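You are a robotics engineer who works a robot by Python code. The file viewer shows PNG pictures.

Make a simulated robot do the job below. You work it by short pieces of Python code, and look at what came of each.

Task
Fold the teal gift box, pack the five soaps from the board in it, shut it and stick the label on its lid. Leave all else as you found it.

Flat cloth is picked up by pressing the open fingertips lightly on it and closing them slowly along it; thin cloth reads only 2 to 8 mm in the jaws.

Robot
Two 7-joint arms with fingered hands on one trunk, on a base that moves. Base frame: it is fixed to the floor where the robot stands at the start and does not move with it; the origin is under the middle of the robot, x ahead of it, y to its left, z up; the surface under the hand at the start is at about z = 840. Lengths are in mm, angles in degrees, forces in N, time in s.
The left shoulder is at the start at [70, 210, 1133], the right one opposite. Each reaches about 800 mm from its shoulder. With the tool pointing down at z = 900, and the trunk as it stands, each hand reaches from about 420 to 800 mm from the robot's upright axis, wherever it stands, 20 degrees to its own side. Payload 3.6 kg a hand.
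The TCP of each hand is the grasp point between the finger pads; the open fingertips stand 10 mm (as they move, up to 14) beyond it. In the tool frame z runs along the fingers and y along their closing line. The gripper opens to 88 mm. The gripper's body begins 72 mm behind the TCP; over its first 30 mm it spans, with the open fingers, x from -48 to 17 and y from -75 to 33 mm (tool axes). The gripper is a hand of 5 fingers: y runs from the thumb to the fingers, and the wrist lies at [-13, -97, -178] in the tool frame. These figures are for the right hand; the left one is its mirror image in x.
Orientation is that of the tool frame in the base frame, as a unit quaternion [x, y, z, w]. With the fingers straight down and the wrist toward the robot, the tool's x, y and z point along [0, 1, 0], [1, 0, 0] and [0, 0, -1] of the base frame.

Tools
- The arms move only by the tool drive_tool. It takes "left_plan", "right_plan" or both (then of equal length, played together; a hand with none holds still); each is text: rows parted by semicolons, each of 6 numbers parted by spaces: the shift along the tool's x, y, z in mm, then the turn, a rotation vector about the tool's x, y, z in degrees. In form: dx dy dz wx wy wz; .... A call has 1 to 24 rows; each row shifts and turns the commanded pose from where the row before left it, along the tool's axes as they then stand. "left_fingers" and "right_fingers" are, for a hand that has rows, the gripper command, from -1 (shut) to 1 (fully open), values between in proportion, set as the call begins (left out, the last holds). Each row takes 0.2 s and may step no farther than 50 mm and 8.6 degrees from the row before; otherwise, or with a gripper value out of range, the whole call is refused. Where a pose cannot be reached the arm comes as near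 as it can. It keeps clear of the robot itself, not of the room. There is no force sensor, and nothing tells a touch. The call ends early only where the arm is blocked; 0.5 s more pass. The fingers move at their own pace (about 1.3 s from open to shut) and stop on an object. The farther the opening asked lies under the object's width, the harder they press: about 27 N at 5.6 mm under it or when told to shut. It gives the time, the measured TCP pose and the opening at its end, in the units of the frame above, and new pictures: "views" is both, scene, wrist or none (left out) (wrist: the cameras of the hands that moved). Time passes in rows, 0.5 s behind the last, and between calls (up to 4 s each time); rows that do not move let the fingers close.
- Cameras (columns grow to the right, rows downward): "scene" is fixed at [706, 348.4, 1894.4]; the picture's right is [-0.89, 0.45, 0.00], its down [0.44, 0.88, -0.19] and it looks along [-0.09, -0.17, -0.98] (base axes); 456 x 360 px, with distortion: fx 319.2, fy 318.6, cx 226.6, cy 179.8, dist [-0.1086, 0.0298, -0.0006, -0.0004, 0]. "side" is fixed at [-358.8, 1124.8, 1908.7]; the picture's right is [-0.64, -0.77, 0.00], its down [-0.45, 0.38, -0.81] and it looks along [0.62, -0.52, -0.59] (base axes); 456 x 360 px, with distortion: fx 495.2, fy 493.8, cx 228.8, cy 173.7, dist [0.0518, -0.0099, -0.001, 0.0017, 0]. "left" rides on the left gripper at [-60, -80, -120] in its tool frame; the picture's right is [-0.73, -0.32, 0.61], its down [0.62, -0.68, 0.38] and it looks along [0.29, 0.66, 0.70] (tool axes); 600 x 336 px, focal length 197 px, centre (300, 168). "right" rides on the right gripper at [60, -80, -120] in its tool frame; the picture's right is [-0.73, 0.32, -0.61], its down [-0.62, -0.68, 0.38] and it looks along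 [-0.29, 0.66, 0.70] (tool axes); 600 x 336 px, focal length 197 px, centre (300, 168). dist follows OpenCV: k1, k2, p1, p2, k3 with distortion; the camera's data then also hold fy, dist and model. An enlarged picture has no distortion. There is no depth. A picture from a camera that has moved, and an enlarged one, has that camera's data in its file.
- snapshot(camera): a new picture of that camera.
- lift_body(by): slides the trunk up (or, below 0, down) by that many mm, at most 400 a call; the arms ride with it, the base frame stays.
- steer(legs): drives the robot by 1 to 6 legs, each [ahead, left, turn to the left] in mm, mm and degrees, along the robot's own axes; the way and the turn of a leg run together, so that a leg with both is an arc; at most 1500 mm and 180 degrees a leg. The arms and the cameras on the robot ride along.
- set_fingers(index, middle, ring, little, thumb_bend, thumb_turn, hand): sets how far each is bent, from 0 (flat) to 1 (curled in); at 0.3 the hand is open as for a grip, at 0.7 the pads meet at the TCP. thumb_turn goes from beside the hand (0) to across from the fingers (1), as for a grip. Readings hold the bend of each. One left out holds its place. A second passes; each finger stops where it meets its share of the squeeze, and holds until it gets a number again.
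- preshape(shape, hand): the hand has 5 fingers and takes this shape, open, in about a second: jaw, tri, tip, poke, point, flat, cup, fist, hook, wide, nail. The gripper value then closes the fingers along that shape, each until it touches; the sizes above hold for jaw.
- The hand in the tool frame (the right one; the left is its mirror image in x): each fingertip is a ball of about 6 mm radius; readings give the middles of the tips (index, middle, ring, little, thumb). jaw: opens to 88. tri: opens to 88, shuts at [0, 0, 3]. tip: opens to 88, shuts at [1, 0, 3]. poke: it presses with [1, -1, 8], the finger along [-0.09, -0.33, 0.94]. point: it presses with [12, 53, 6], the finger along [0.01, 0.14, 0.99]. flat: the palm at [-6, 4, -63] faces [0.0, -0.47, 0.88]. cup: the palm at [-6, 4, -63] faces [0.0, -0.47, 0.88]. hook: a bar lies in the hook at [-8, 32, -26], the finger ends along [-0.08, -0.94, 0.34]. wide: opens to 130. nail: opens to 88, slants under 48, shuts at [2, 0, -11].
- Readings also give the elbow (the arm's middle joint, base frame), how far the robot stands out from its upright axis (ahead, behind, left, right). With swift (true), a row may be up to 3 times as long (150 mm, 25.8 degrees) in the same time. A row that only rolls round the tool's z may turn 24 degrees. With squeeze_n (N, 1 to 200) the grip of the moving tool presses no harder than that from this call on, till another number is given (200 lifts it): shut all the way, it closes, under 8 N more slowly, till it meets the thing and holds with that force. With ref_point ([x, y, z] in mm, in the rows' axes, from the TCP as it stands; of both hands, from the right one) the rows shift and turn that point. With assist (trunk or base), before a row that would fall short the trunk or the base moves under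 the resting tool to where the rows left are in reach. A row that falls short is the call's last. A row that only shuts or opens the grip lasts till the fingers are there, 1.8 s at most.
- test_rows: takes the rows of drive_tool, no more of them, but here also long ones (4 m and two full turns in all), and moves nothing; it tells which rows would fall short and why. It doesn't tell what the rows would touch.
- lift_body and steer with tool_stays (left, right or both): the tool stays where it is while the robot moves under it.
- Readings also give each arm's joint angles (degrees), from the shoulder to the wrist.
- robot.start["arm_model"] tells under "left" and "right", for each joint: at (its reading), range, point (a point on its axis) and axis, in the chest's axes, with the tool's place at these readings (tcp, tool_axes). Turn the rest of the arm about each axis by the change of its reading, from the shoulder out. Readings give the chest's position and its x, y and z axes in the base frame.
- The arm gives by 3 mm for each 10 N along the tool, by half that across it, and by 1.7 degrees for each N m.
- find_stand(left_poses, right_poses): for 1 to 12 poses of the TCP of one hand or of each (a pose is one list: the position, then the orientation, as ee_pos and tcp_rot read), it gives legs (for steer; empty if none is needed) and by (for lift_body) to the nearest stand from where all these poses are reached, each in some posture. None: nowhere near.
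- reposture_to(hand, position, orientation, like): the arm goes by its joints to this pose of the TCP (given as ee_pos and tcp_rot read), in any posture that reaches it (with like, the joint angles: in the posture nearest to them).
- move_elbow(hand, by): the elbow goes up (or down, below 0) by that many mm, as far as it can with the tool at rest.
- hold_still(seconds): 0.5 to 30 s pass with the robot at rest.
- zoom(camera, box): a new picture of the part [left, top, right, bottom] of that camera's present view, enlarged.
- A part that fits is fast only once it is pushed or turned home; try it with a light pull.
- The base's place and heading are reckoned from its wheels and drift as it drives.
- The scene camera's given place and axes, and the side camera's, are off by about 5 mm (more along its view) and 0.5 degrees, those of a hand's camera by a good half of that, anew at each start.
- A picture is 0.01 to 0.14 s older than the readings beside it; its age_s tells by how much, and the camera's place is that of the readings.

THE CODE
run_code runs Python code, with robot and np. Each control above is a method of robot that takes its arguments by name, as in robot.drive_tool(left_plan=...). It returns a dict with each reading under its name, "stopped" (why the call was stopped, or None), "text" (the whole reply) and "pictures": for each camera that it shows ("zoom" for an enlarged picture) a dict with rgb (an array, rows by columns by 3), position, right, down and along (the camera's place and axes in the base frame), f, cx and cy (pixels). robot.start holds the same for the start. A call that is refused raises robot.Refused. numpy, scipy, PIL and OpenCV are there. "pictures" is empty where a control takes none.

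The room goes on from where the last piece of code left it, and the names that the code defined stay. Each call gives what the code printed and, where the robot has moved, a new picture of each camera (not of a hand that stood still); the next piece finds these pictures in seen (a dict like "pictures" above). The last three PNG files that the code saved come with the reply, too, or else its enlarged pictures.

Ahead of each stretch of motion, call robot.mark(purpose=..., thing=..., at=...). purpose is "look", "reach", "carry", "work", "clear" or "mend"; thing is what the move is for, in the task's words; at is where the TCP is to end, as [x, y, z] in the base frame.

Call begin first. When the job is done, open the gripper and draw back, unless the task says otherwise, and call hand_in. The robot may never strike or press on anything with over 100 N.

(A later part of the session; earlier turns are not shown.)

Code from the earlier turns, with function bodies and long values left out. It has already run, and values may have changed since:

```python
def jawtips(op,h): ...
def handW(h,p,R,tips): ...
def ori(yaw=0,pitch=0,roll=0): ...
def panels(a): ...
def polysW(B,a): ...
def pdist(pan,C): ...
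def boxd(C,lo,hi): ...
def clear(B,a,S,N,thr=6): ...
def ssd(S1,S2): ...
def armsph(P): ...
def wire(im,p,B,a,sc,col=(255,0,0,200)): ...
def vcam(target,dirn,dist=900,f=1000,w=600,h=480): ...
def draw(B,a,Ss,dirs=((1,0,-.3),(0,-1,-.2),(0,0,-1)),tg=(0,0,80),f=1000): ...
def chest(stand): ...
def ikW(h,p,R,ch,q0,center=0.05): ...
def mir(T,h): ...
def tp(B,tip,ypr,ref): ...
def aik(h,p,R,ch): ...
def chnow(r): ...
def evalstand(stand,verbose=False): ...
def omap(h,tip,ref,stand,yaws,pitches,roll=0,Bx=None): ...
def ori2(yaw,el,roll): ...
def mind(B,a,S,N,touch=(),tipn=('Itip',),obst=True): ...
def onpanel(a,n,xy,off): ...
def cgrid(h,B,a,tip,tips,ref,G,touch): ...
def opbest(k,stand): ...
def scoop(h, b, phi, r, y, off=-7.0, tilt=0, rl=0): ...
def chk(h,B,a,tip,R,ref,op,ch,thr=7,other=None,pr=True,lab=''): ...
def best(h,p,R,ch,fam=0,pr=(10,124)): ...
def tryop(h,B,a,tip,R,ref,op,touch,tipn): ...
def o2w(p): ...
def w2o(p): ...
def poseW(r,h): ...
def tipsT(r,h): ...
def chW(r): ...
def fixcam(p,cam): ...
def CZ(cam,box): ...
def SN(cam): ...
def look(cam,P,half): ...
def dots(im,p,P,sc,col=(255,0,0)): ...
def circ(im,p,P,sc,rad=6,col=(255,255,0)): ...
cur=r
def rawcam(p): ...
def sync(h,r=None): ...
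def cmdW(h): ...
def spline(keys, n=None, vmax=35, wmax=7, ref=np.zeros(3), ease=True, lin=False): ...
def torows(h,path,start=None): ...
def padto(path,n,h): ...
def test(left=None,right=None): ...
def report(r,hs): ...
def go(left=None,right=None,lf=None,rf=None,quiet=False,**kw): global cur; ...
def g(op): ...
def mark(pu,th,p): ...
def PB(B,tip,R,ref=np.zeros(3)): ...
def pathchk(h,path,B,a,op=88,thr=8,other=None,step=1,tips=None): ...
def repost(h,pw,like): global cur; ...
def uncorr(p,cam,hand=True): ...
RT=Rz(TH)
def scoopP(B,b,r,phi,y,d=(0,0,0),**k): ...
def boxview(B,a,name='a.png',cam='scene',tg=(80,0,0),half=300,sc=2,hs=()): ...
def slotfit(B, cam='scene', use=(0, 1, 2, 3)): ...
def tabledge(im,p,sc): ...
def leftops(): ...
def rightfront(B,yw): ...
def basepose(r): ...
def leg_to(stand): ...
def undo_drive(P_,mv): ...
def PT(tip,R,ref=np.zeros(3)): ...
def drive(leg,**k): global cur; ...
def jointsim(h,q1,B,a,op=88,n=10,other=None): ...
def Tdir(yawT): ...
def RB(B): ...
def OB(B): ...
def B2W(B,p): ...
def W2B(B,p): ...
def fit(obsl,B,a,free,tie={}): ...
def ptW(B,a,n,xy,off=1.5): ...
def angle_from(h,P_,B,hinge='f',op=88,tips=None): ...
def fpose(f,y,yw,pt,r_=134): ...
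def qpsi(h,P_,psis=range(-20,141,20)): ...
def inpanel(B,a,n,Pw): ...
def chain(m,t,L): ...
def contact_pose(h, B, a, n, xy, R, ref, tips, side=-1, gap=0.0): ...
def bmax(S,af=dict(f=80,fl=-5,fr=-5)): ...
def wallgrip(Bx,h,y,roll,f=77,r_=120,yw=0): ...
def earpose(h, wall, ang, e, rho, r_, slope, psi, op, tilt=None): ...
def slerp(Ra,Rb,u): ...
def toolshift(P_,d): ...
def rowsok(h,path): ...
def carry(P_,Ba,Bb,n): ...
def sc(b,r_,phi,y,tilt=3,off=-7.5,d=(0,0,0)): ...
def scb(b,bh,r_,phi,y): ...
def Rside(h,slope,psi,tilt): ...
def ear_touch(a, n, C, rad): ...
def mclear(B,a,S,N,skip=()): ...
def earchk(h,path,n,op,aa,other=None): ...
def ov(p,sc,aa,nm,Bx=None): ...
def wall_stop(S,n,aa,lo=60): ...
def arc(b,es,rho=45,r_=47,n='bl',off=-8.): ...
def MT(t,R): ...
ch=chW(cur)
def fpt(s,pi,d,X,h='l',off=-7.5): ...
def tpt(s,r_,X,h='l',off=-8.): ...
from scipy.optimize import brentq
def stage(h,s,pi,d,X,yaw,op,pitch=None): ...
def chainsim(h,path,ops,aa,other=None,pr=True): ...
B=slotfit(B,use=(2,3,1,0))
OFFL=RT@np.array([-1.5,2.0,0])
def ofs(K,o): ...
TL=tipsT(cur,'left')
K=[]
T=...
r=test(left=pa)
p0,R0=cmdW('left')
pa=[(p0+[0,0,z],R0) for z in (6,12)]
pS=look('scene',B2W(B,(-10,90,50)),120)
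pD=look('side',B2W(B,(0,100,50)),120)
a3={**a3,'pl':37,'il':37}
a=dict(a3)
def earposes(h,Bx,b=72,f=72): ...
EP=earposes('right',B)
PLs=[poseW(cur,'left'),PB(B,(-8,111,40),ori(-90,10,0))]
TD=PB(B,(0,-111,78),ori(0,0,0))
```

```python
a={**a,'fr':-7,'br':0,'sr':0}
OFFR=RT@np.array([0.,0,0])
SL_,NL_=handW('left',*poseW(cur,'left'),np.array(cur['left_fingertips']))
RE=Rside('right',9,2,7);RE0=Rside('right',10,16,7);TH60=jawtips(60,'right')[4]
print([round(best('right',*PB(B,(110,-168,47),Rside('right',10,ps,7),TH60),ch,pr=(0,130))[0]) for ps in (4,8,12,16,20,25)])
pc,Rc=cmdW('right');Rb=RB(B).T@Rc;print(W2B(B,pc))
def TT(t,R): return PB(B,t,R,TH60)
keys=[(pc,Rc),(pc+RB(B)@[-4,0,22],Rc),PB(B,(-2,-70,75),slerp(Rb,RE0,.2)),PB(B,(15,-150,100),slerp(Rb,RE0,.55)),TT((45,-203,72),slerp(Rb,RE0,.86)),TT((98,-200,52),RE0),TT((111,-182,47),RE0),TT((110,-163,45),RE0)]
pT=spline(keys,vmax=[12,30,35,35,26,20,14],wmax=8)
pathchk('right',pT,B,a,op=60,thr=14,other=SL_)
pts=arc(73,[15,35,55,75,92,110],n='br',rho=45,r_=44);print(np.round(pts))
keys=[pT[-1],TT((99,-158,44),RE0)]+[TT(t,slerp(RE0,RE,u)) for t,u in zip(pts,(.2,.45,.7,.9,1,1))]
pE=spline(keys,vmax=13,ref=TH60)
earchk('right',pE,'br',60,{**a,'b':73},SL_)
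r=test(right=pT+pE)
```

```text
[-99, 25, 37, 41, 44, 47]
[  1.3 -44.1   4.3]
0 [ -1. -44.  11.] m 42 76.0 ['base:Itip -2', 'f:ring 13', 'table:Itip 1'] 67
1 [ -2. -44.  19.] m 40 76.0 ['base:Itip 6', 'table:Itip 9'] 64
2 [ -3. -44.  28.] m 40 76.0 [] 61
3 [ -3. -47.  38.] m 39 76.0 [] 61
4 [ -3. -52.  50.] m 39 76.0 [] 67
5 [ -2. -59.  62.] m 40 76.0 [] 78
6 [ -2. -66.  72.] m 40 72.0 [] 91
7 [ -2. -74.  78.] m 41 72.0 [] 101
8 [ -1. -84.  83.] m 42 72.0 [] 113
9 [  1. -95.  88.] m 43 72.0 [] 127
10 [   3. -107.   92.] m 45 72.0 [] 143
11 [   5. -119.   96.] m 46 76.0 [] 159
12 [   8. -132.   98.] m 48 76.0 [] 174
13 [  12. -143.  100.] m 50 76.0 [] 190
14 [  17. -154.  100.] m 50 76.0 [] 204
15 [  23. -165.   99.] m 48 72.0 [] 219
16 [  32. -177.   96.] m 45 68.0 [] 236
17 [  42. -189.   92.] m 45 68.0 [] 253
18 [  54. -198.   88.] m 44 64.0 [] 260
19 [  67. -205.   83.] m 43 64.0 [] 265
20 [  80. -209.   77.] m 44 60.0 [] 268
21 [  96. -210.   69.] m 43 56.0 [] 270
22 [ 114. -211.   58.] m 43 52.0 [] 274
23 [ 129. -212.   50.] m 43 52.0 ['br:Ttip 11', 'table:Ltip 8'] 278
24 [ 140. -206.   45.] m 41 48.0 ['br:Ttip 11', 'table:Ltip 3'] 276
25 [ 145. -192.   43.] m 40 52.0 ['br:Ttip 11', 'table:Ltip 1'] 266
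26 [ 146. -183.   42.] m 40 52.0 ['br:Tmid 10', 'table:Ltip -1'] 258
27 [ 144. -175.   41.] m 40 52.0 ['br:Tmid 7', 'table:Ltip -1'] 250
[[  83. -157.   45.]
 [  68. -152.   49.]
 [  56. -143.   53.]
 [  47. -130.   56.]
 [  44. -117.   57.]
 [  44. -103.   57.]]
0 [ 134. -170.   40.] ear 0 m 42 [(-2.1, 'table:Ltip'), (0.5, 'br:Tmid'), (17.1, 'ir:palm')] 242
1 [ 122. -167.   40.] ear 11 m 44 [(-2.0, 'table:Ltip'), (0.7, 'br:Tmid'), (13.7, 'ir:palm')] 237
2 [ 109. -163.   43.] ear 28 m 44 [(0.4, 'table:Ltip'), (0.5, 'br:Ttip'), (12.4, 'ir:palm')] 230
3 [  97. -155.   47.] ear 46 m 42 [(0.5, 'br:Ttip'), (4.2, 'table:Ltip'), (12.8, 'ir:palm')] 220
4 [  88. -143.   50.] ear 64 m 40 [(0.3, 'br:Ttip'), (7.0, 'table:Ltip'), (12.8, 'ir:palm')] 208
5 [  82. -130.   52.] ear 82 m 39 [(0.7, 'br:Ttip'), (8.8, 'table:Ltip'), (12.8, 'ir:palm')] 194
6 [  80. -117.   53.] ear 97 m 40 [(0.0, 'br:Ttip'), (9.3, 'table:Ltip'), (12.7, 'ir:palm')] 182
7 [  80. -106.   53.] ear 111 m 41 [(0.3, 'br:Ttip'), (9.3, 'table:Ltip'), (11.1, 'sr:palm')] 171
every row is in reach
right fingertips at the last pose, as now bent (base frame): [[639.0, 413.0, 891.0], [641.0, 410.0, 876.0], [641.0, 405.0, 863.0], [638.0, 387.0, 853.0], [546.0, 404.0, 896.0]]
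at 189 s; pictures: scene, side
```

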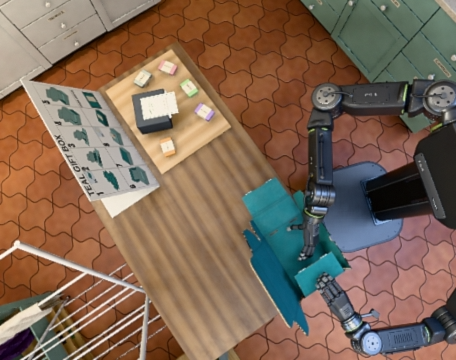

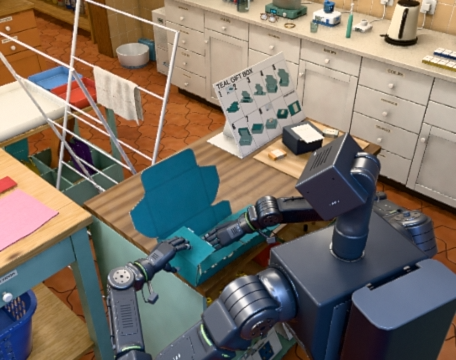

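```python
RE0=Rside('right',12,12,1);RE=Rside('right',9,2,6)
keys=[(pc,Rc),(pc+RB(B)@[-3,0,22],Rc),PB(B,(-2,-70,72),slerp(Rb,RE0,.2)),PB(B,(15,-150,95),slerp(Rb,RE0,.55)),TT((45,-202,72),slerp(Rb,RE0,.86)),TT((98,-199,53),RE0),TT((111,-182,48),RE0),TT((109,-162,47),RE0)]
pT=spline(keys,vmax=[12,32,38,38,28,22,15],wmax=8.2)
pathchk('right',pT[-9:],B,a,op=60,thr=10,other=SL_);print(len(pT))
r=test(right=pT);assert 'every row' in r['text']
p0,R0=cmdW('left')
mark('reach','back-right ear of the gift box',pT[-1][0])
go(left=[(p0+[0,0,2],R0),(p0+[0,0,3.5],R0)],right=pT,rf=g(60))
print(W2B(B,tipsT(cur,'right')),W2B(B,tipsT(cur,'left')))
B=slotfit(B,use=(2,3))
boxview(B,a,'a.png','scene',(10,-40,30),220)
boxview(B,a,'b.png','side',(0,-20,50),200)
```

```text
0 [  62. -200.   85.] m 39 60.0 [] 263
1 [  76. -204.   81.] m 39 60.0 [] 266
2 [  91. -206.   75.] m 39 56.0 [] 268
3 [ 111. -207.   65.] m 39 52.0 [] 272
4 [ 128. -208.   55.] m 37 48.0 [] 276
5 [ 140. -204.   50.] m 36 48.0 [] 277
6 [ 146. -190.   48.] m 34 40.0 ['table:Ltip 9'] 266
7 [ 147. -180.   47.] m 36 44.0 ['br:Ttip 10', 'table:Ltip 8'] 257
8 [ 144. -171.   47.] m 37 48.0 ['br:Tmid 6', 'table:Ltip 8'] 248
27
every row is in reach
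right fingertips at the last pose, as now bent (base frame): [[710.0, 346.0, 890.0], [712.0, 342.0, 875.0], [713.0, 337.0, 863.0], [708.0, 319.0, 854.0], [616.0, 353.0, 886.0]]
left T [92.7 -6.1 61.1] err(T) [ 1.8 -0.4  5.1] rot [-0.7 -0.4 -0.4] open 60.9 bend [0.43, 0.43, 0.44, 0.43, 0.42, 0.99] q [  7.  46.  -8. 101. 127. -60. -78.]
right T [ 227.7 -284.6   47.1] err(T) [-1.9  1.6  0.3] rot [ 0.1 -0.1  0. ] open 58.1 bend [0.43, 0.43, 0.43, 0.45, 0.45, 0.99] q [ 53.  16. -46.  44. 125. -40.  -4.]
[[ 177.9 -172.4   51.3]
 [ 177.2 -176.5   35.4]
 [ 177.6 -182.    24.2]
 [ 171.6 -194.1   14.3]
 [ 106.2 -159.8   46.8]] [[-12.6  75.5  86.3]
 [  1.5  75.3  86.3]
 [ 16.   79.1  87.2]
 [ 29.2  84.9  97.5]
 [ -7.9 122.5  31.8]]
fit [  95.  -107.7   -3.1] {} res [0.1 0.1]
at 198 s; pictures: scene, right, side, a.png, b.png
```

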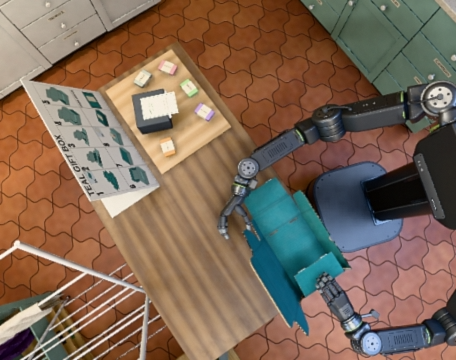

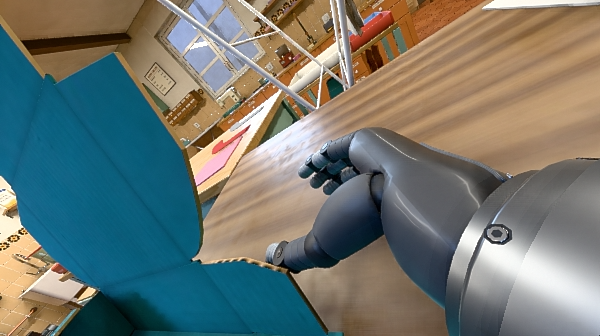

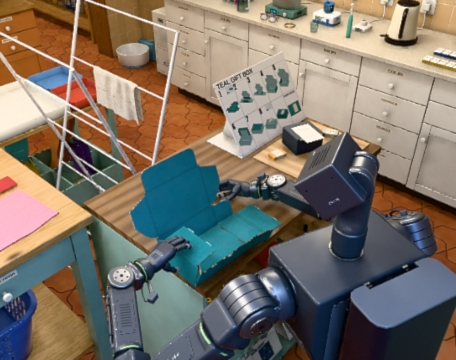

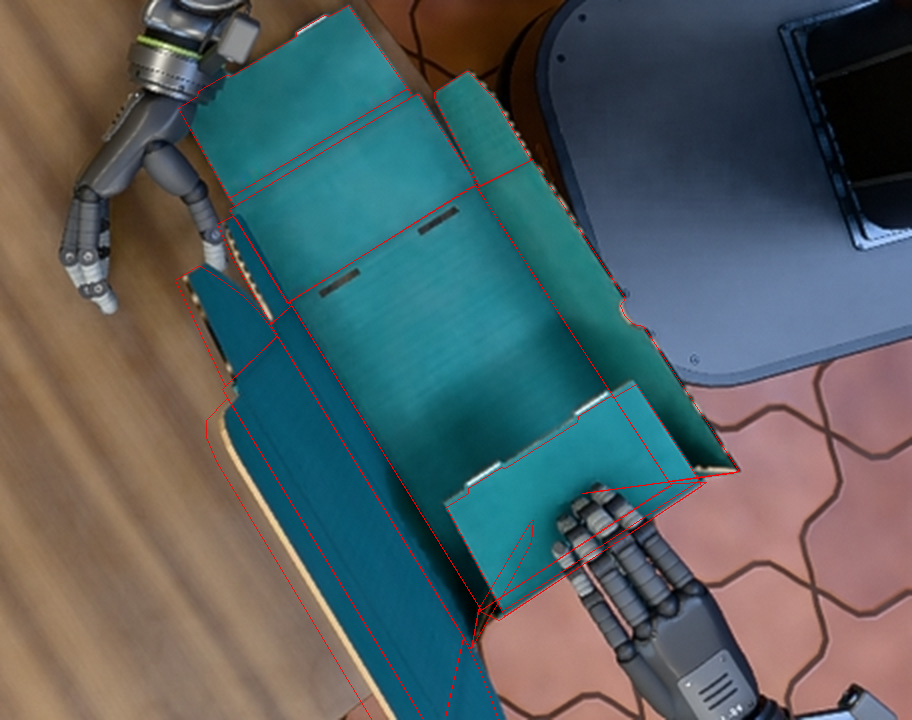

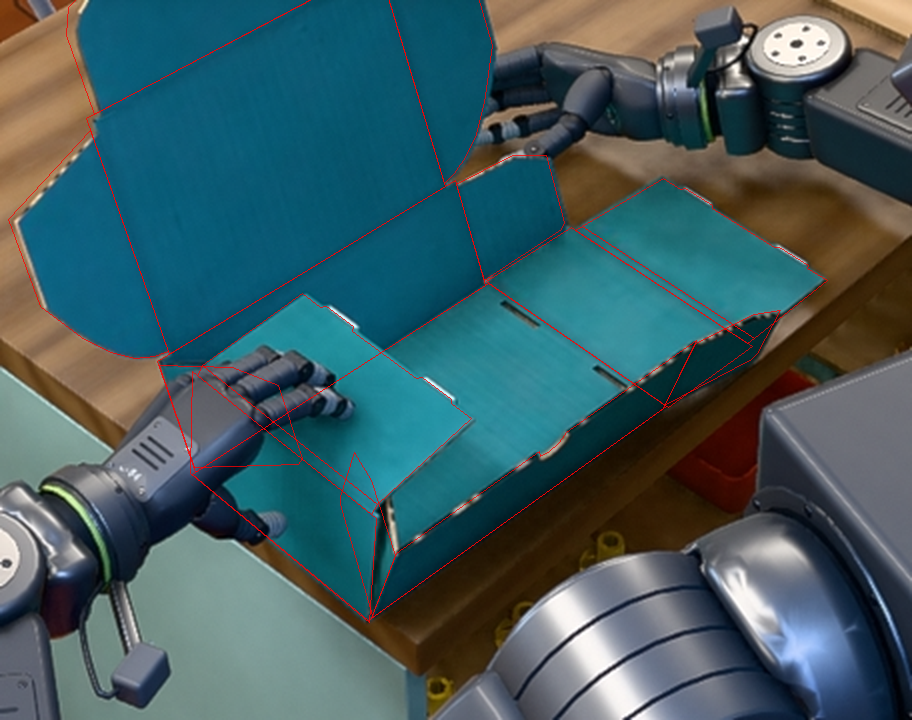

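```python
OFFR=RT@np.array([1.9,-1.6,0])
pts=arc(72,[15,35,55,75,92,110],n='br',rho=46,r_=43.5);print(np.round(pts))
keys=[cmdW('right')]+ofs([TT((98,-158,46),RE0)]+[TT(t+[0,0,dz],slerp(RE0,RE,u)) for t,u,dz in zip(pts,(.1,.35,.6,.85,1,1),(2,1,0,0,0,0))],OFFR)
pE=spline(keys,vmax=13,ref=TH60)
earchk('right',pE,'br',60,{**a,'b':72},SL_)
mark('work','back-right ear of the gift box',pE[-1][0])
go(right=pE)
print(W2B(B,tipsT(cur,'right')))
B=slotfit(B,use=(3,))if False else B
boxview(B,{**a,'br':110},'a.png','scene',(20,-60,30),190)
boxview(B,{**a,'br':110},'b.png','side',(40,-80,50),120)
```

```text
[[  83. -158.   44.]
 [  69. -153.   49.]
 [  56. -144.   53.]
 [  47. -131.   56.]
 [  43. -117.   57.]
 [  44. -103.   57.]]
0 [ 134. -169.   46.] ear 2 m 40 [(0.4, 'br:Tmid'), (6.9, 'table:Ltip'), (21.0, 'ir:ring')] 242
1 [ 122. -168.   46.] ear 13 m 42 [(0.4, 'br:Ttip'), (6.4, 'table:Ltip'), (19.0, 'ir:palm')] 238
2 [ 109. -163.   48.] ear 29 m 41 [(0.2, 'br:Ttip'), (7.8, 'table:Ltip'), (18.1, 'ir:palm')] 231
3 [  98. -155.   50.] ear 46 m 41 [(0.1, 'br:Ttip'), (9.2, 'table:Ltip'), (16.9, 'ir:palm')] 221
4 [  89. -143.   52.] ear 64 m 40 [(0.5, 'br:Ttip'), (10.3, 'table:Ltip'), (15.9, 'ir:palm')] 208
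5 [  83. -130.   53.] ear 81 m 39 [(0.5, 'br:Ttip'), (10.8, 'table:Ltip'), (14.8, 'ir:palm')] 195
6 [  81. -118.   54.] ear 97 m 40 [(0.7, 'br:Ttip'), (10.8, 'table:Ltip'), (14.4, 'ir:palm')] 183
7 [  82. -107.   54.] ear 110 m 42 [(0.3, 'br:Ttip'), (10.8, 'table:Ltip'), (13.0, 'sr:palm')] 173
right T [ 169.6 -219.    52.7] err(T) [-1.3  0.2 -0.9] rot [ 0.1 -0.1  0.1] open 60.1 bend [0.43, 0.43, 0.43, 0.45, 0.43, 0.99] q [ 48.  23. -54.  65. 124. -38.   9.]
[[ 116.3 -103.8   54. ]
 [ 115.  -107.1   37.9]
 [ 115.3 -111.9   26.4]
 [ 111.7 -123.9   16. ]
 [  43.1 -104.1   56.1]]
at 200 s; pictures: scene, right, side, a.png, b.png
```

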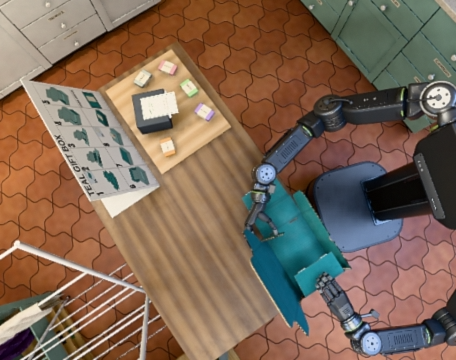

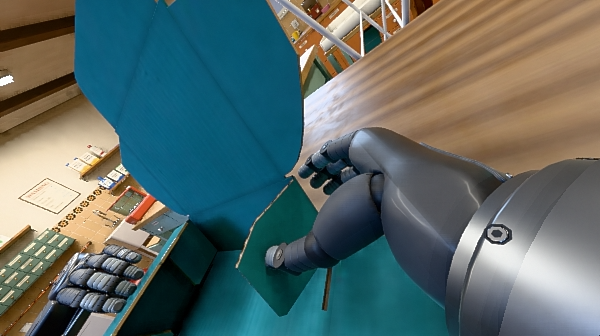

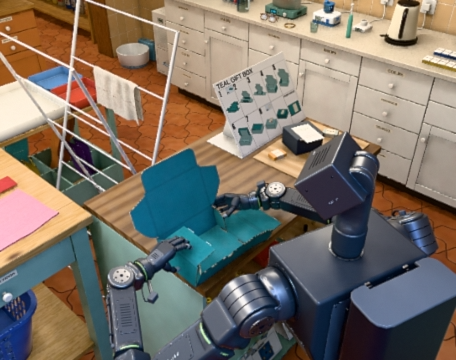

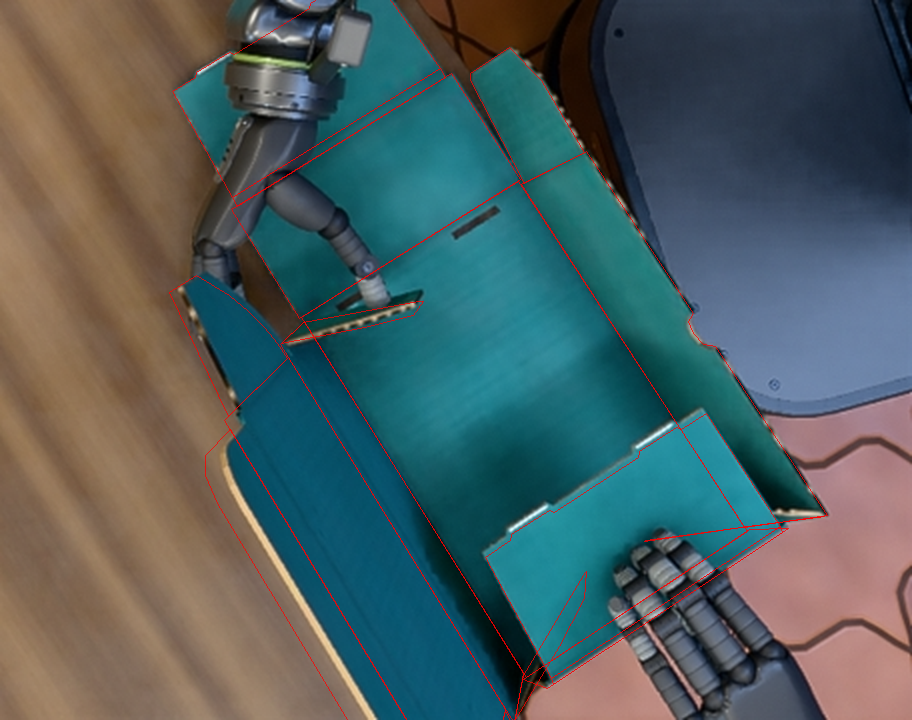

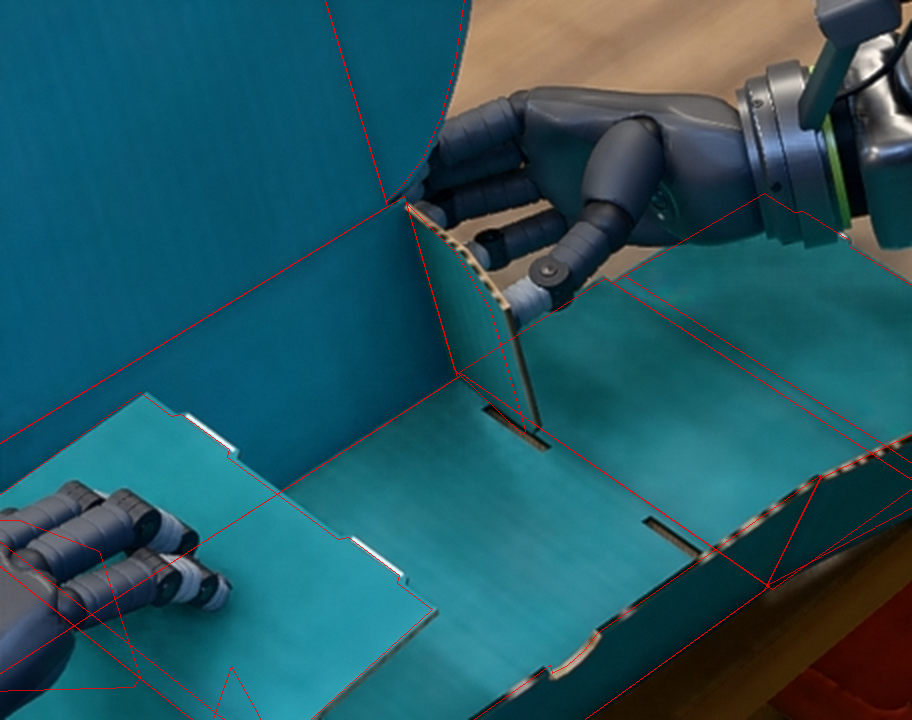

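```python
RE2=Rside('right',9,3,10)
path=ofs([PB(B,(83,-86,52),slerp(RE,RE2,.5)),PB(B,(87,-72,50),RE2),PB(B,(88,-70,49),RE2),PB(B,(88,-70,49),RE2)],OFFR)
S,N=handW('right',*path[-1],jawtips(12,'right'));print(mclear(B,{**a,'br':168},S,N)[:6])
go(right=path,rf=g(16))
print(W2B(B,tipsT(cur,'right')))
cur=robot.hold_still(seconds=0.5);print(W2B(B,tipsT(cur,'right')),cur['right_opening'],cur['right_bend'])
boxview(B,{**a,'br':170},'a.png','scene',(60,-70,40),90)
boxview(B,{**a,'br':170},'b.png','side',(60,-80,50),80)
```

```text
[(-4.0, 'br:Ttip'), (2.3, 'b:Itip'), (6.0, 'gr:palm'), (6.4, 'table:Lprox'), (10.7, 'sr:palm'), (10.8, 'l:Itip')]
right T [ 180.8 -183.6   48.2] err(T) [-0.3  0.3 -0.8] rot [ 0.1 -0.4  0.1] open 14.5 bend [0.69, 0.68, 0.68, 0.68, 0.63, 1.0] q [ 52.  20. -60.  65. 123. -32.  17.]
[[ 99.3 -68.7  50.4]
 [ 96.7 -71.4  37.7]
 [ 93.8 -75.2  24. ]
 [ 94.1 -87.   14.4]
 [ 80.4 -69.7  50.3]]
[[ 99.7 -67.9  51.3]
 [ 95.4 -70.2  37.4]
 [ 90.8 -75.2  24.7]
 [ 89.9 -87.4  15. ]
 [ 78.2 -68.   50.1]] 9.7 [0.67, 0.68, 0.7, 0.7, 0.65, 1.0]
at 203 s; pictures: scene, right, side, a.png, b.png
```

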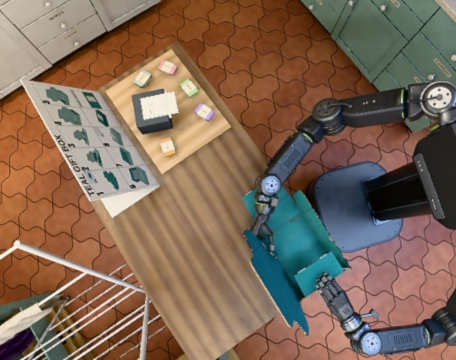

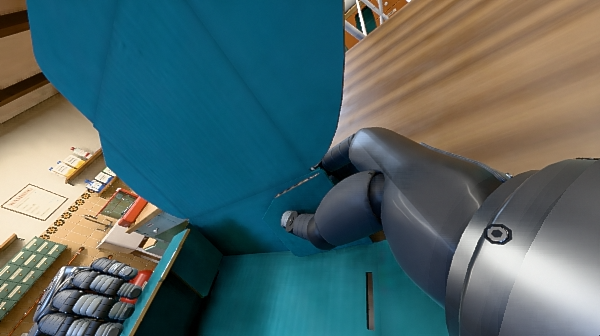

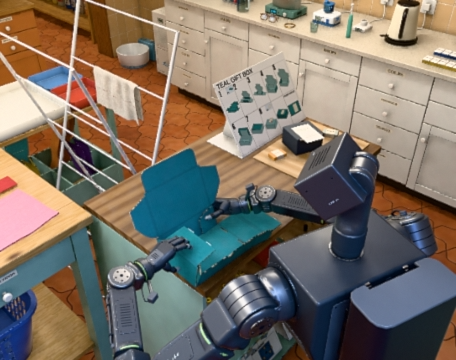

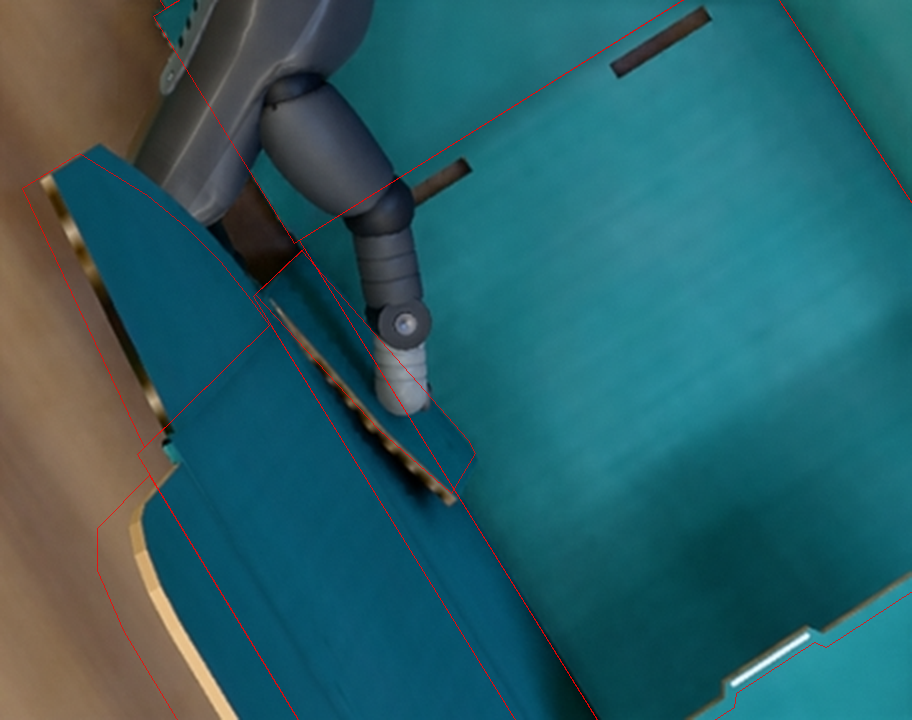

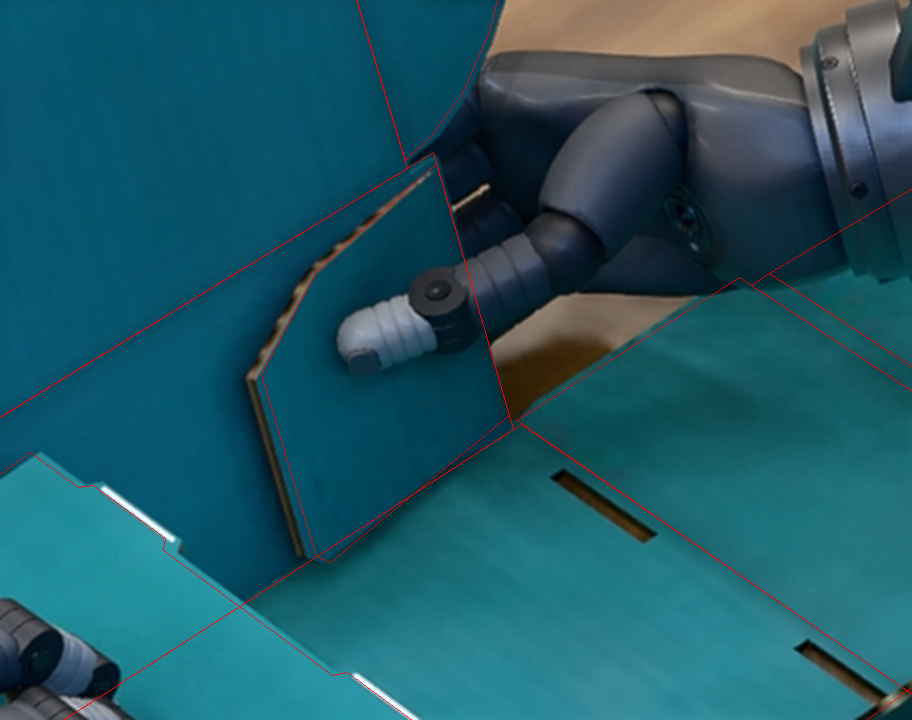

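```python
M64=jawtips(64,'right')[1]
def MT(t,R): return PB(B,t,R,M64)
RF0=Rside('right',7,4,-7);RF1=Rside('right',8,0,-8)
p0,R0=cmdW('right')
keys=[(p0,R0)]+ofs([PB(B,(85,-83,51),RE2),PB(B,(80,-113,53),RE),PB(B,(62,-151,55),RE),PB(B,(-22,-196,56),slerp(RE,RF0,.5)),MT((-94,-203,49),RF0),MT((-123,-192,42),RF0),MT((-121,-163,39),RF0)],OFFR)
pT=spline(keys,vmax=[6,16,26,38,38,20,16])
pathchk('right',pT,B,{**a,'br':95},op=[25,38,50]+[64]*30,thr=12,other=SL_)
pts=arc(72,[25,45,70,90,110],n='fr',rho=47,r_=36,off=-7.5);print(np.round(pts))
keys=[pT[-1]]+ofs([MT((-103,-161,38),RF0)]+[MT(t,RF1) for t in pts],OFFR)
pE=spline(keys,vmax=14,ref=M64)
earchk('right',pE,'fr',64,{**a,'f':72,'fr':-7,'br':95},SL_)
r=test(right=pT+pE)
```

```text
0 [ 89. -74.  50.] m 42 56.0 ['b:Itip 8', 'br:Tbase -10', 'gr:palm 7', 'sr:palm 11', 'table:Lprox 7'] 149
1 [ 88. -79.  50.] m 43 56.0 ['br:Tmid -6', 'gr:palm 9', 'sr:palm 12', 'table:Lmid 7'] 152
2 [ 86. -88.  51.] m 44 56.0 ['br:Tmid -5', 'sr:palm 12', 'table:Lmid 7'] 157
3 [  84. -103.   52.] m 42 52.0 ['br:Ttip -8', 'table:Ltip 9'] 169
4 [  79. -124.   54.] m 39 52.0 ['br:Ttip 6', 'table:Ltip 11'] 189
5 [  66. -150.   55.] m 38 56.0 ['table:Ltip 12'] 212
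6 [  38. -174.   56.] m 38 56.0 ['pr:Ltip 11', 'ir:Ltip 11'] 234
7 [  -4. -194.   56.] m 37 56.0 [] 255
8 [ -46. -201.   56.] m 36 52.0 [] 264
9 [ -91. -204.   55.] m 36 52.0 [] 270
10 [-127. -204.   54.] m 35 52.0 [] 278
11 [-151. -199.   50.] m 35 56.0 [] 281
12 [-160. -191.   46.] m 33 52.0 [] 277
13 [-159. -179.   44.] m 32 48.0 ['fr:Mmid 10'] 266
14 [-158. -164.   44.] m 31 44.0 ['fr:Mmid 5'] 252
[[ -73. -157.   40.]
 [ -59. -150.   44.]
 [ -46. -134.   49.]
 [ -40. -119.   50.]
 [ -41. -102.   50.]]
0 [-147. -163.   43.] ear -3 m 33 [(0.8, 'fr:Mmid'), (18.9, 'table:Lmid'), (25.5, 'sr:Lmid')] 247
1 [-134. -161.   43.] ear 7 m 35 [(0.5, 'fr:Mmid'), (9.8, 'table:Lmid'), (14.3, 'sr:Lmid')] 241
2 [-120. -161.   43.] ear 20 m 39 [(0.7, 'fr:Mmid'), (6.0, 'sr:Ltip'), (7.1, 'pr:Lmid')] 235
3 [-107. -159.   44.] ear 33 m 39 [(0.6, 'fr:Itip'), (7.1, 'sr:Ltip'), (7.2, 'ir:Lprox')] 228
4 [ -94. -152.   49.] ear 50 m 39 [(0.5, 'fr:Itip'), (9.4, 'ir:palm'), (9.8, 'table:palm')] 218
5 [ -85. -141.   52.] ear 67 m 40 [(0.6, 'fr:Itip'), (10.0, 'ir:palm'), (12.9, 'table:palm')] 205
6 [ -79. -129.   54.] ear 82 m 42 [(0.2, 'fr:Itip'), (11.9, 'ir:palm'), (14.9, 'table:palm')] 192
7 [ -77. -116.   54.] ear 96 m 42 [(0.1, 'fr:Itip'), (12.3, 'ir:palm'), (12.3, 'pr:palm')] 179
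8 [ -78. -105.   54.] ear 109 m 41 [(0.6, 'fr:Itip'), (12.2, 'sr:palm'), (12.5, 'pr:palm')] 169
every row is in reach
right fingertips at the last pose, as now bent (base frame): [[445.0, 397.0, 899.0], [447.0, 395.0, 884.0], [446.0, 390.0, 871.0], [450.0, 379.0, 861.0], [426.0, 394.0, 891.0]]
at 203 s; pictures: scene, side
```

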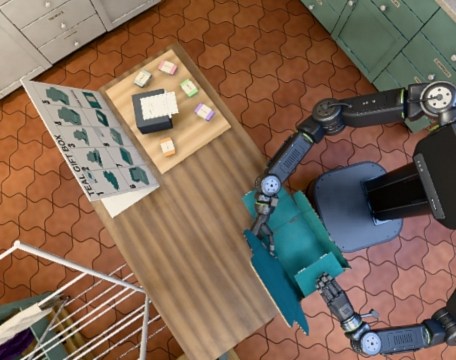

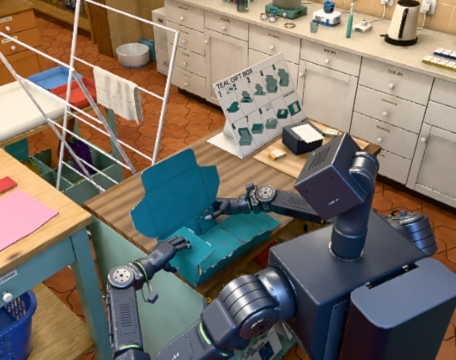

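```python
a={**a,'br':95}
mark('work','front-right ear of the gift box',pE[-1][0])
go(right=pT+pE,rf=g(64))
print(W2B(B,tipsT(cur,'right')))
boxview(B,{**a,'fr':110},'a.png','scene',(0,-60,30),190)
boxview(B,{**a,'fr':110},'b.png','side',(0,-90,40),120)
```

```text
right T [  10.  -208.6   52.1] err(T) [-1.8 -0.1 -2.1] rot [ 0.  -0.2 -0.1] open 64.8 bend [0.41, 0.41, 0.41, 0.43, 0.4, 0.99] q [ 19.  40. -41. 103. 127. -30.  -6.]
[[ -42.9 -102.5   62.1]
 [ -40.7 -103.4   47.7]
 [ -38.5 -108.1   35.3]
 [ -37.6 -121.5   25.2]
 [-118.2 -102.5   47.8]]
at 209 s; pictures: scene, right, side, a.png, b.png
```

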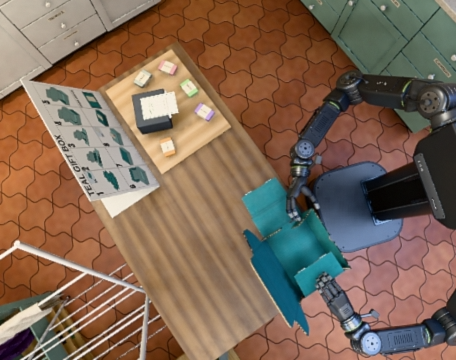

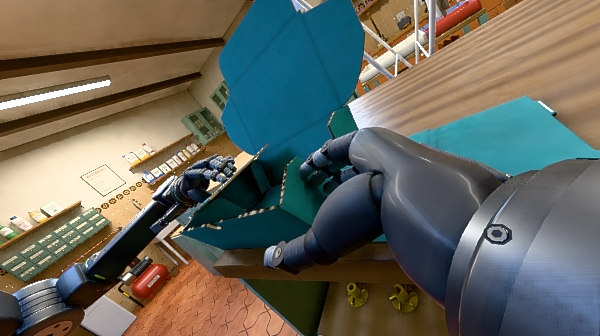

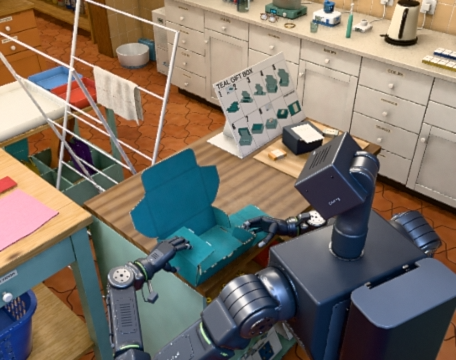

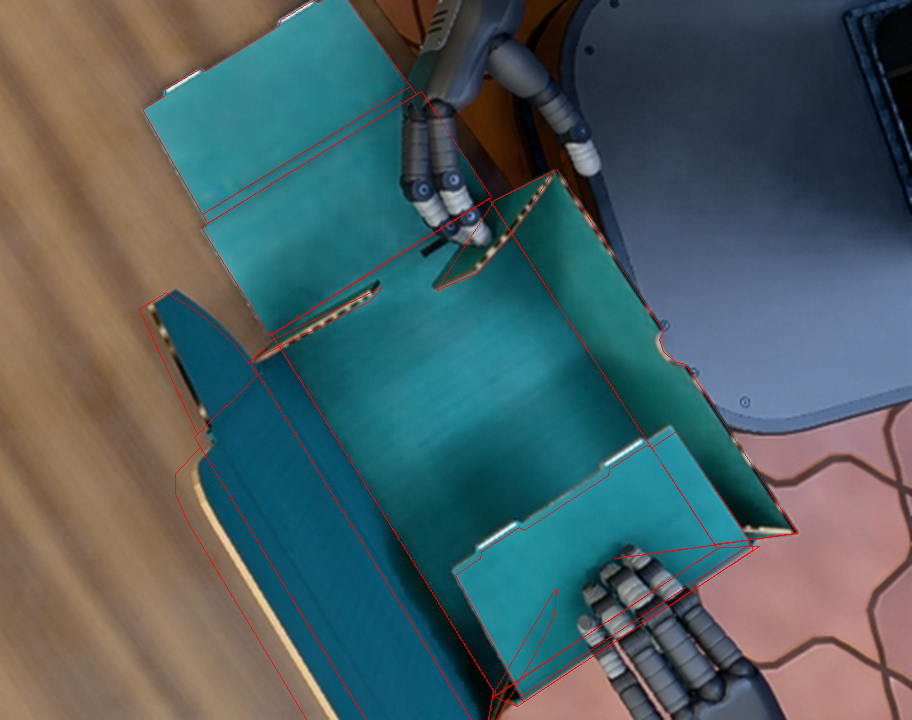

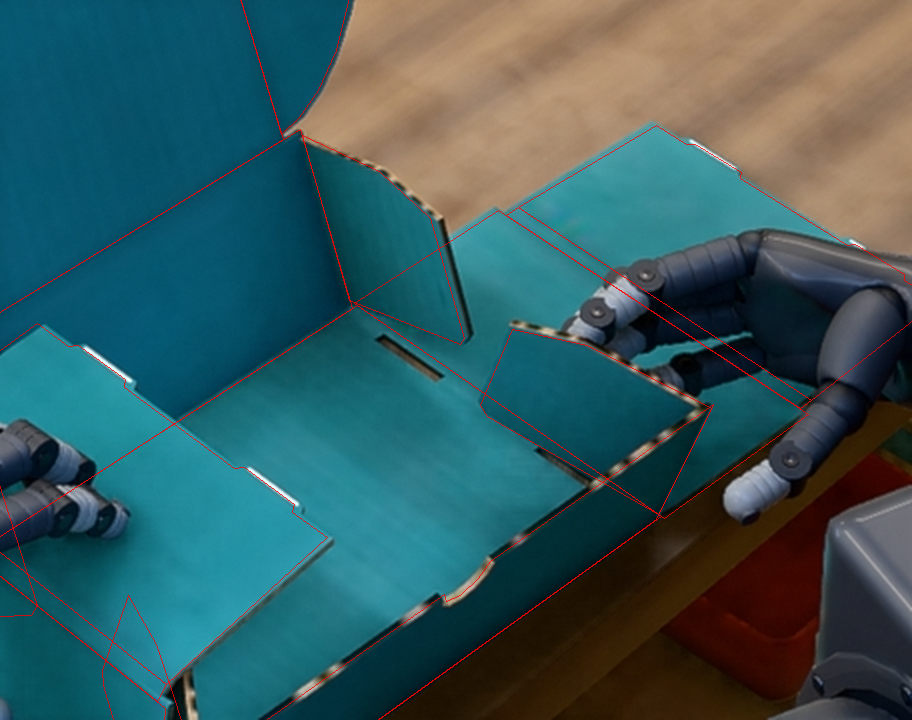

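```python
a={**a,'br':93}
RF2=Rside('right',8,3,-12)
path=ofs([PB(B,(-82,-86,53),slerp(RF1,RF2,.5)),PB(B,(-85,-72,51),RF2),PB(B,(-86,-70,50),RF2),PB(B,(-86,-70,50),RF2),PB(B,(-86,-70,50),RF2),PB(B,(-86,-70,50),RF2)],OFFR)
S,N=handW('right',*path[-1],jawtips(10,'right'));print(mclear(B,{**a,'fr':170},S,N)[:6])
go(right=path,rf=g(16))
print(W2B(B,tipsT(cur,'right')))
boxview(B,{**a,'fr':170},'a.png','scene',(-60,-70,40),90)
boxview(B,{**a,'fr':170},'b.png','side',(-60,-80,50),80)
```

```text
[(-3.1, 'f:Ttip'), (-0.8, 'fr:Tbase'), (8.3, 'sr:palm'), (10.0, 'base:Ltip'), (11.3, 'table:palm'), (24.8, 'pr:palm')]
right T [   6.4 -176.1   48.3] err(T) [-0.9 -1.6 -1.7] rot [ 0.3 -0.1 -0.1] open 16.4 bend [0.66, 0.63, 0.62, 0.62, 0.66, 1.0] q [ 15.  36. -41. 106. 124. -24. -10.]
[[-73.9 -70.8  54.7]
 [-68.9 -72.8  42.2]
 [-65.  -77.3  29.5]
 [-62.5 -88.2  18.6]
 [-87.8 -73.7  46.9]]
at 211 s; pictures: scene, right, side, a.png, b.png
```

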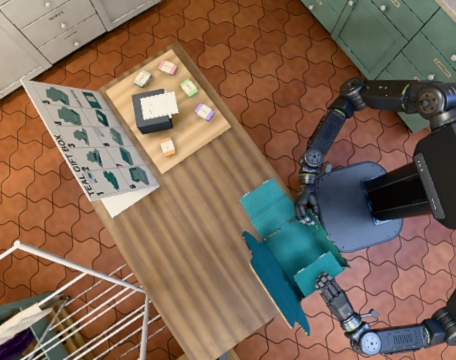

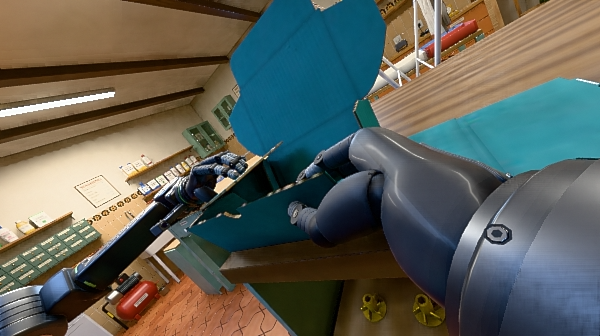

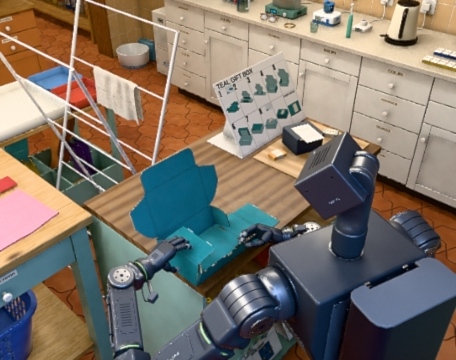

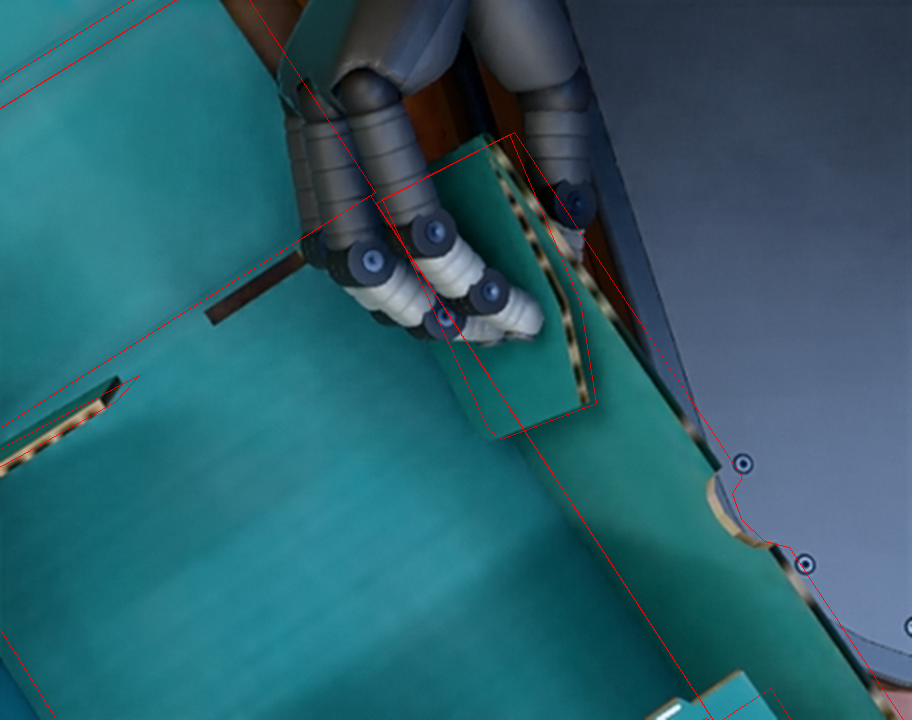

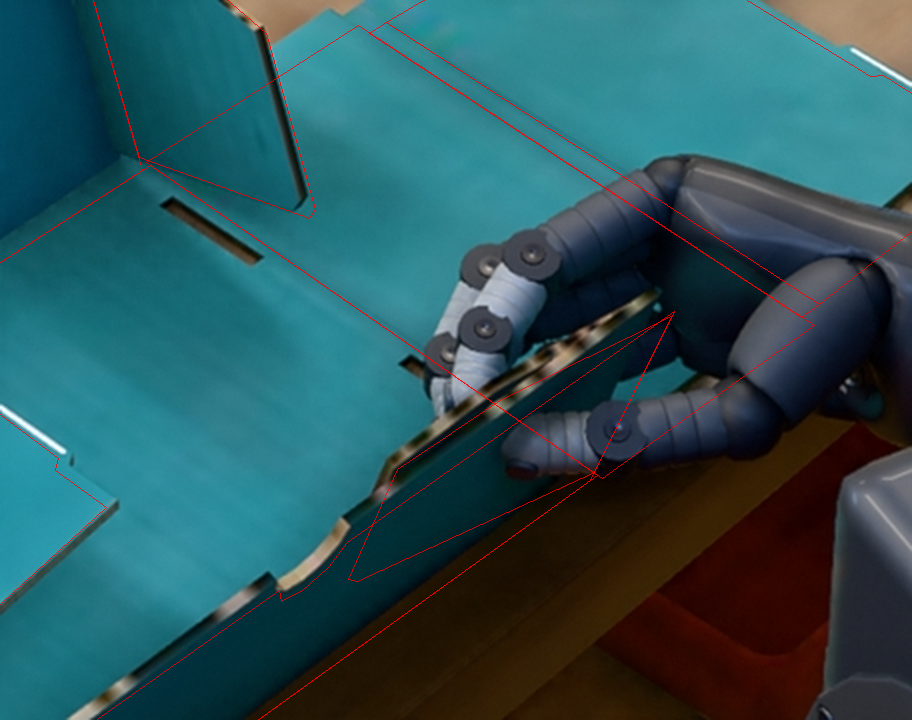

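```python
B=B+np.array([2.5,0,1.3]);a={**a,'fr':92}
p0,R0=cmdW('right');R0b=RB(B).T@R0;RTD=ori(0,0,0)
keys=[(p0,R0),PB(B,(-84,-100,52),R0b),PB(B,(-76,-138,60),slerp(R0b,RTD,.12)),PB(B,(-42,-146,90),slerp(R0b,RTD,.5)),PB(B,(-6,-118,101),slerp(R0b,RTD,.92)),PB(B,(0,-109,93),RTD)]
pT=spline(keys,vmax=[18,25,30,30,16],wmax=8)
WT=np.array([[5,60,-4],[-9,61,-3],[-23,61,-6],[-36,58,-22],[0,-61,-4]],float)
pathchk('right',pT,B,a,thr=12,other=SL_,tips=WT)
r=test(right=pT);assert 'every row' in r['text']
mark('clear','front-right ear of the gift box',p0)
cur=robot.preshape(shape='wide',hand='right');print(cur['right_fingertips'],cur['right_bend'],cur['right_opening'])
mark('reach','right ears of the gift box',pT[-1][0])
go(right=pT,rf=110/65-1)
print(cur['right_fingertips'])
B=slotfit(B,use=(2,3))
print(W2B(B,tipsT(cur,'right')))
boxview(B,a,'a.png','scene',(0,-20,30),190)
boxview(B,a,'b.png','side',(0,-100,60),110)
ov(SN('right'),2,a,'c.png')
```

```text
0 [-87. -81.  50.] m 39 32.0 ['fr:Imid -6', 'sr:palm 9', 'table:palm 12'] 153
1 [-85. -96.  52.] m 40 36.0 ['fr:Itip -7', 'sr:palm 10'] 168
2 [ -81. -118.   54.] m 41 40.0 ['fr:Itip 9'] 189
3 [ -76. -138.   60.] m 39 44.0 [] 206
4 [ -68. -141.   67.] m 37 44.0 [] 207
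5 [ -60. -143.   76.] m 34 48.0 [] 207
6 [ -51. -145.   84.] m 33 52.0 [] 208
7 [ -42. -146.   90.] m 32 60.0 [] 208
8 [ -34. -144.   94.] m 32 72.0 [] 206
9 [ -26. -139.   97.] m 33 84.0 [] 201
10 [ -18. -132.   99.] m 34 96.0 [] 195
11 [ -11. -124.  101.] m 35 108.0 [] 188
12 [  -5. -117.  101.] m 31 112.0 [] 182
13 [   0. -109.   93.] m 28 116.0 ['fr:Ttip 11'] 164
every row is in reach
right fingertips at the last pose, as now bent (base frame): [[531.0, 402.0, 930.0], [534.0, 389.0, 930.0], [538.0, 375.0, 933.0], [539.0, 363.0, 942.0], [517.0, 396.0, 933.0]]
[[4.6, 68.7, -10.3], [-10.7, 69.3, -9.6], [-22.8, 67.1, -12.2], [-39.5, 60.0, -26.2], [-1.4, -66.5, -9.1]] [0.15, 0.17, 0.16, 0.09, 0.0, 1.0] 124.8
right T [  93.8 -217.7   92.2] err(T) [-0.3 -1.1 -0.8] rot [ 0.2 -0.1 -0.3] open 110.9 bend [0.23, 0.23, 0.21, 0.14, 0.0, 1.0] q [ 83.  27. -85. 105.  52. -75.  63.]
[[5.1, 59.3, -4.0], [-9.0, 60.8, -4.0], [-23.0, 61.6, -5.6], [-36.6, 57.2, -23.0], [-0.4, -61.3, -5.0]]
slot 2 not seen 0.51
slot 3 not seen 0.26
fit [  97.5 -107.7   -1.8] {} res []
[[  59.  -105.2   96.3]
 [  60.4 -119.4   96.2]
 [  61.2 -133.4   97.8]
 [  56.7 -147.   115.1]
 [ -61.6 -110.2   97.1]]
at 216 s; pictures: scene, right, side, a.png, b.png, c.png
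```

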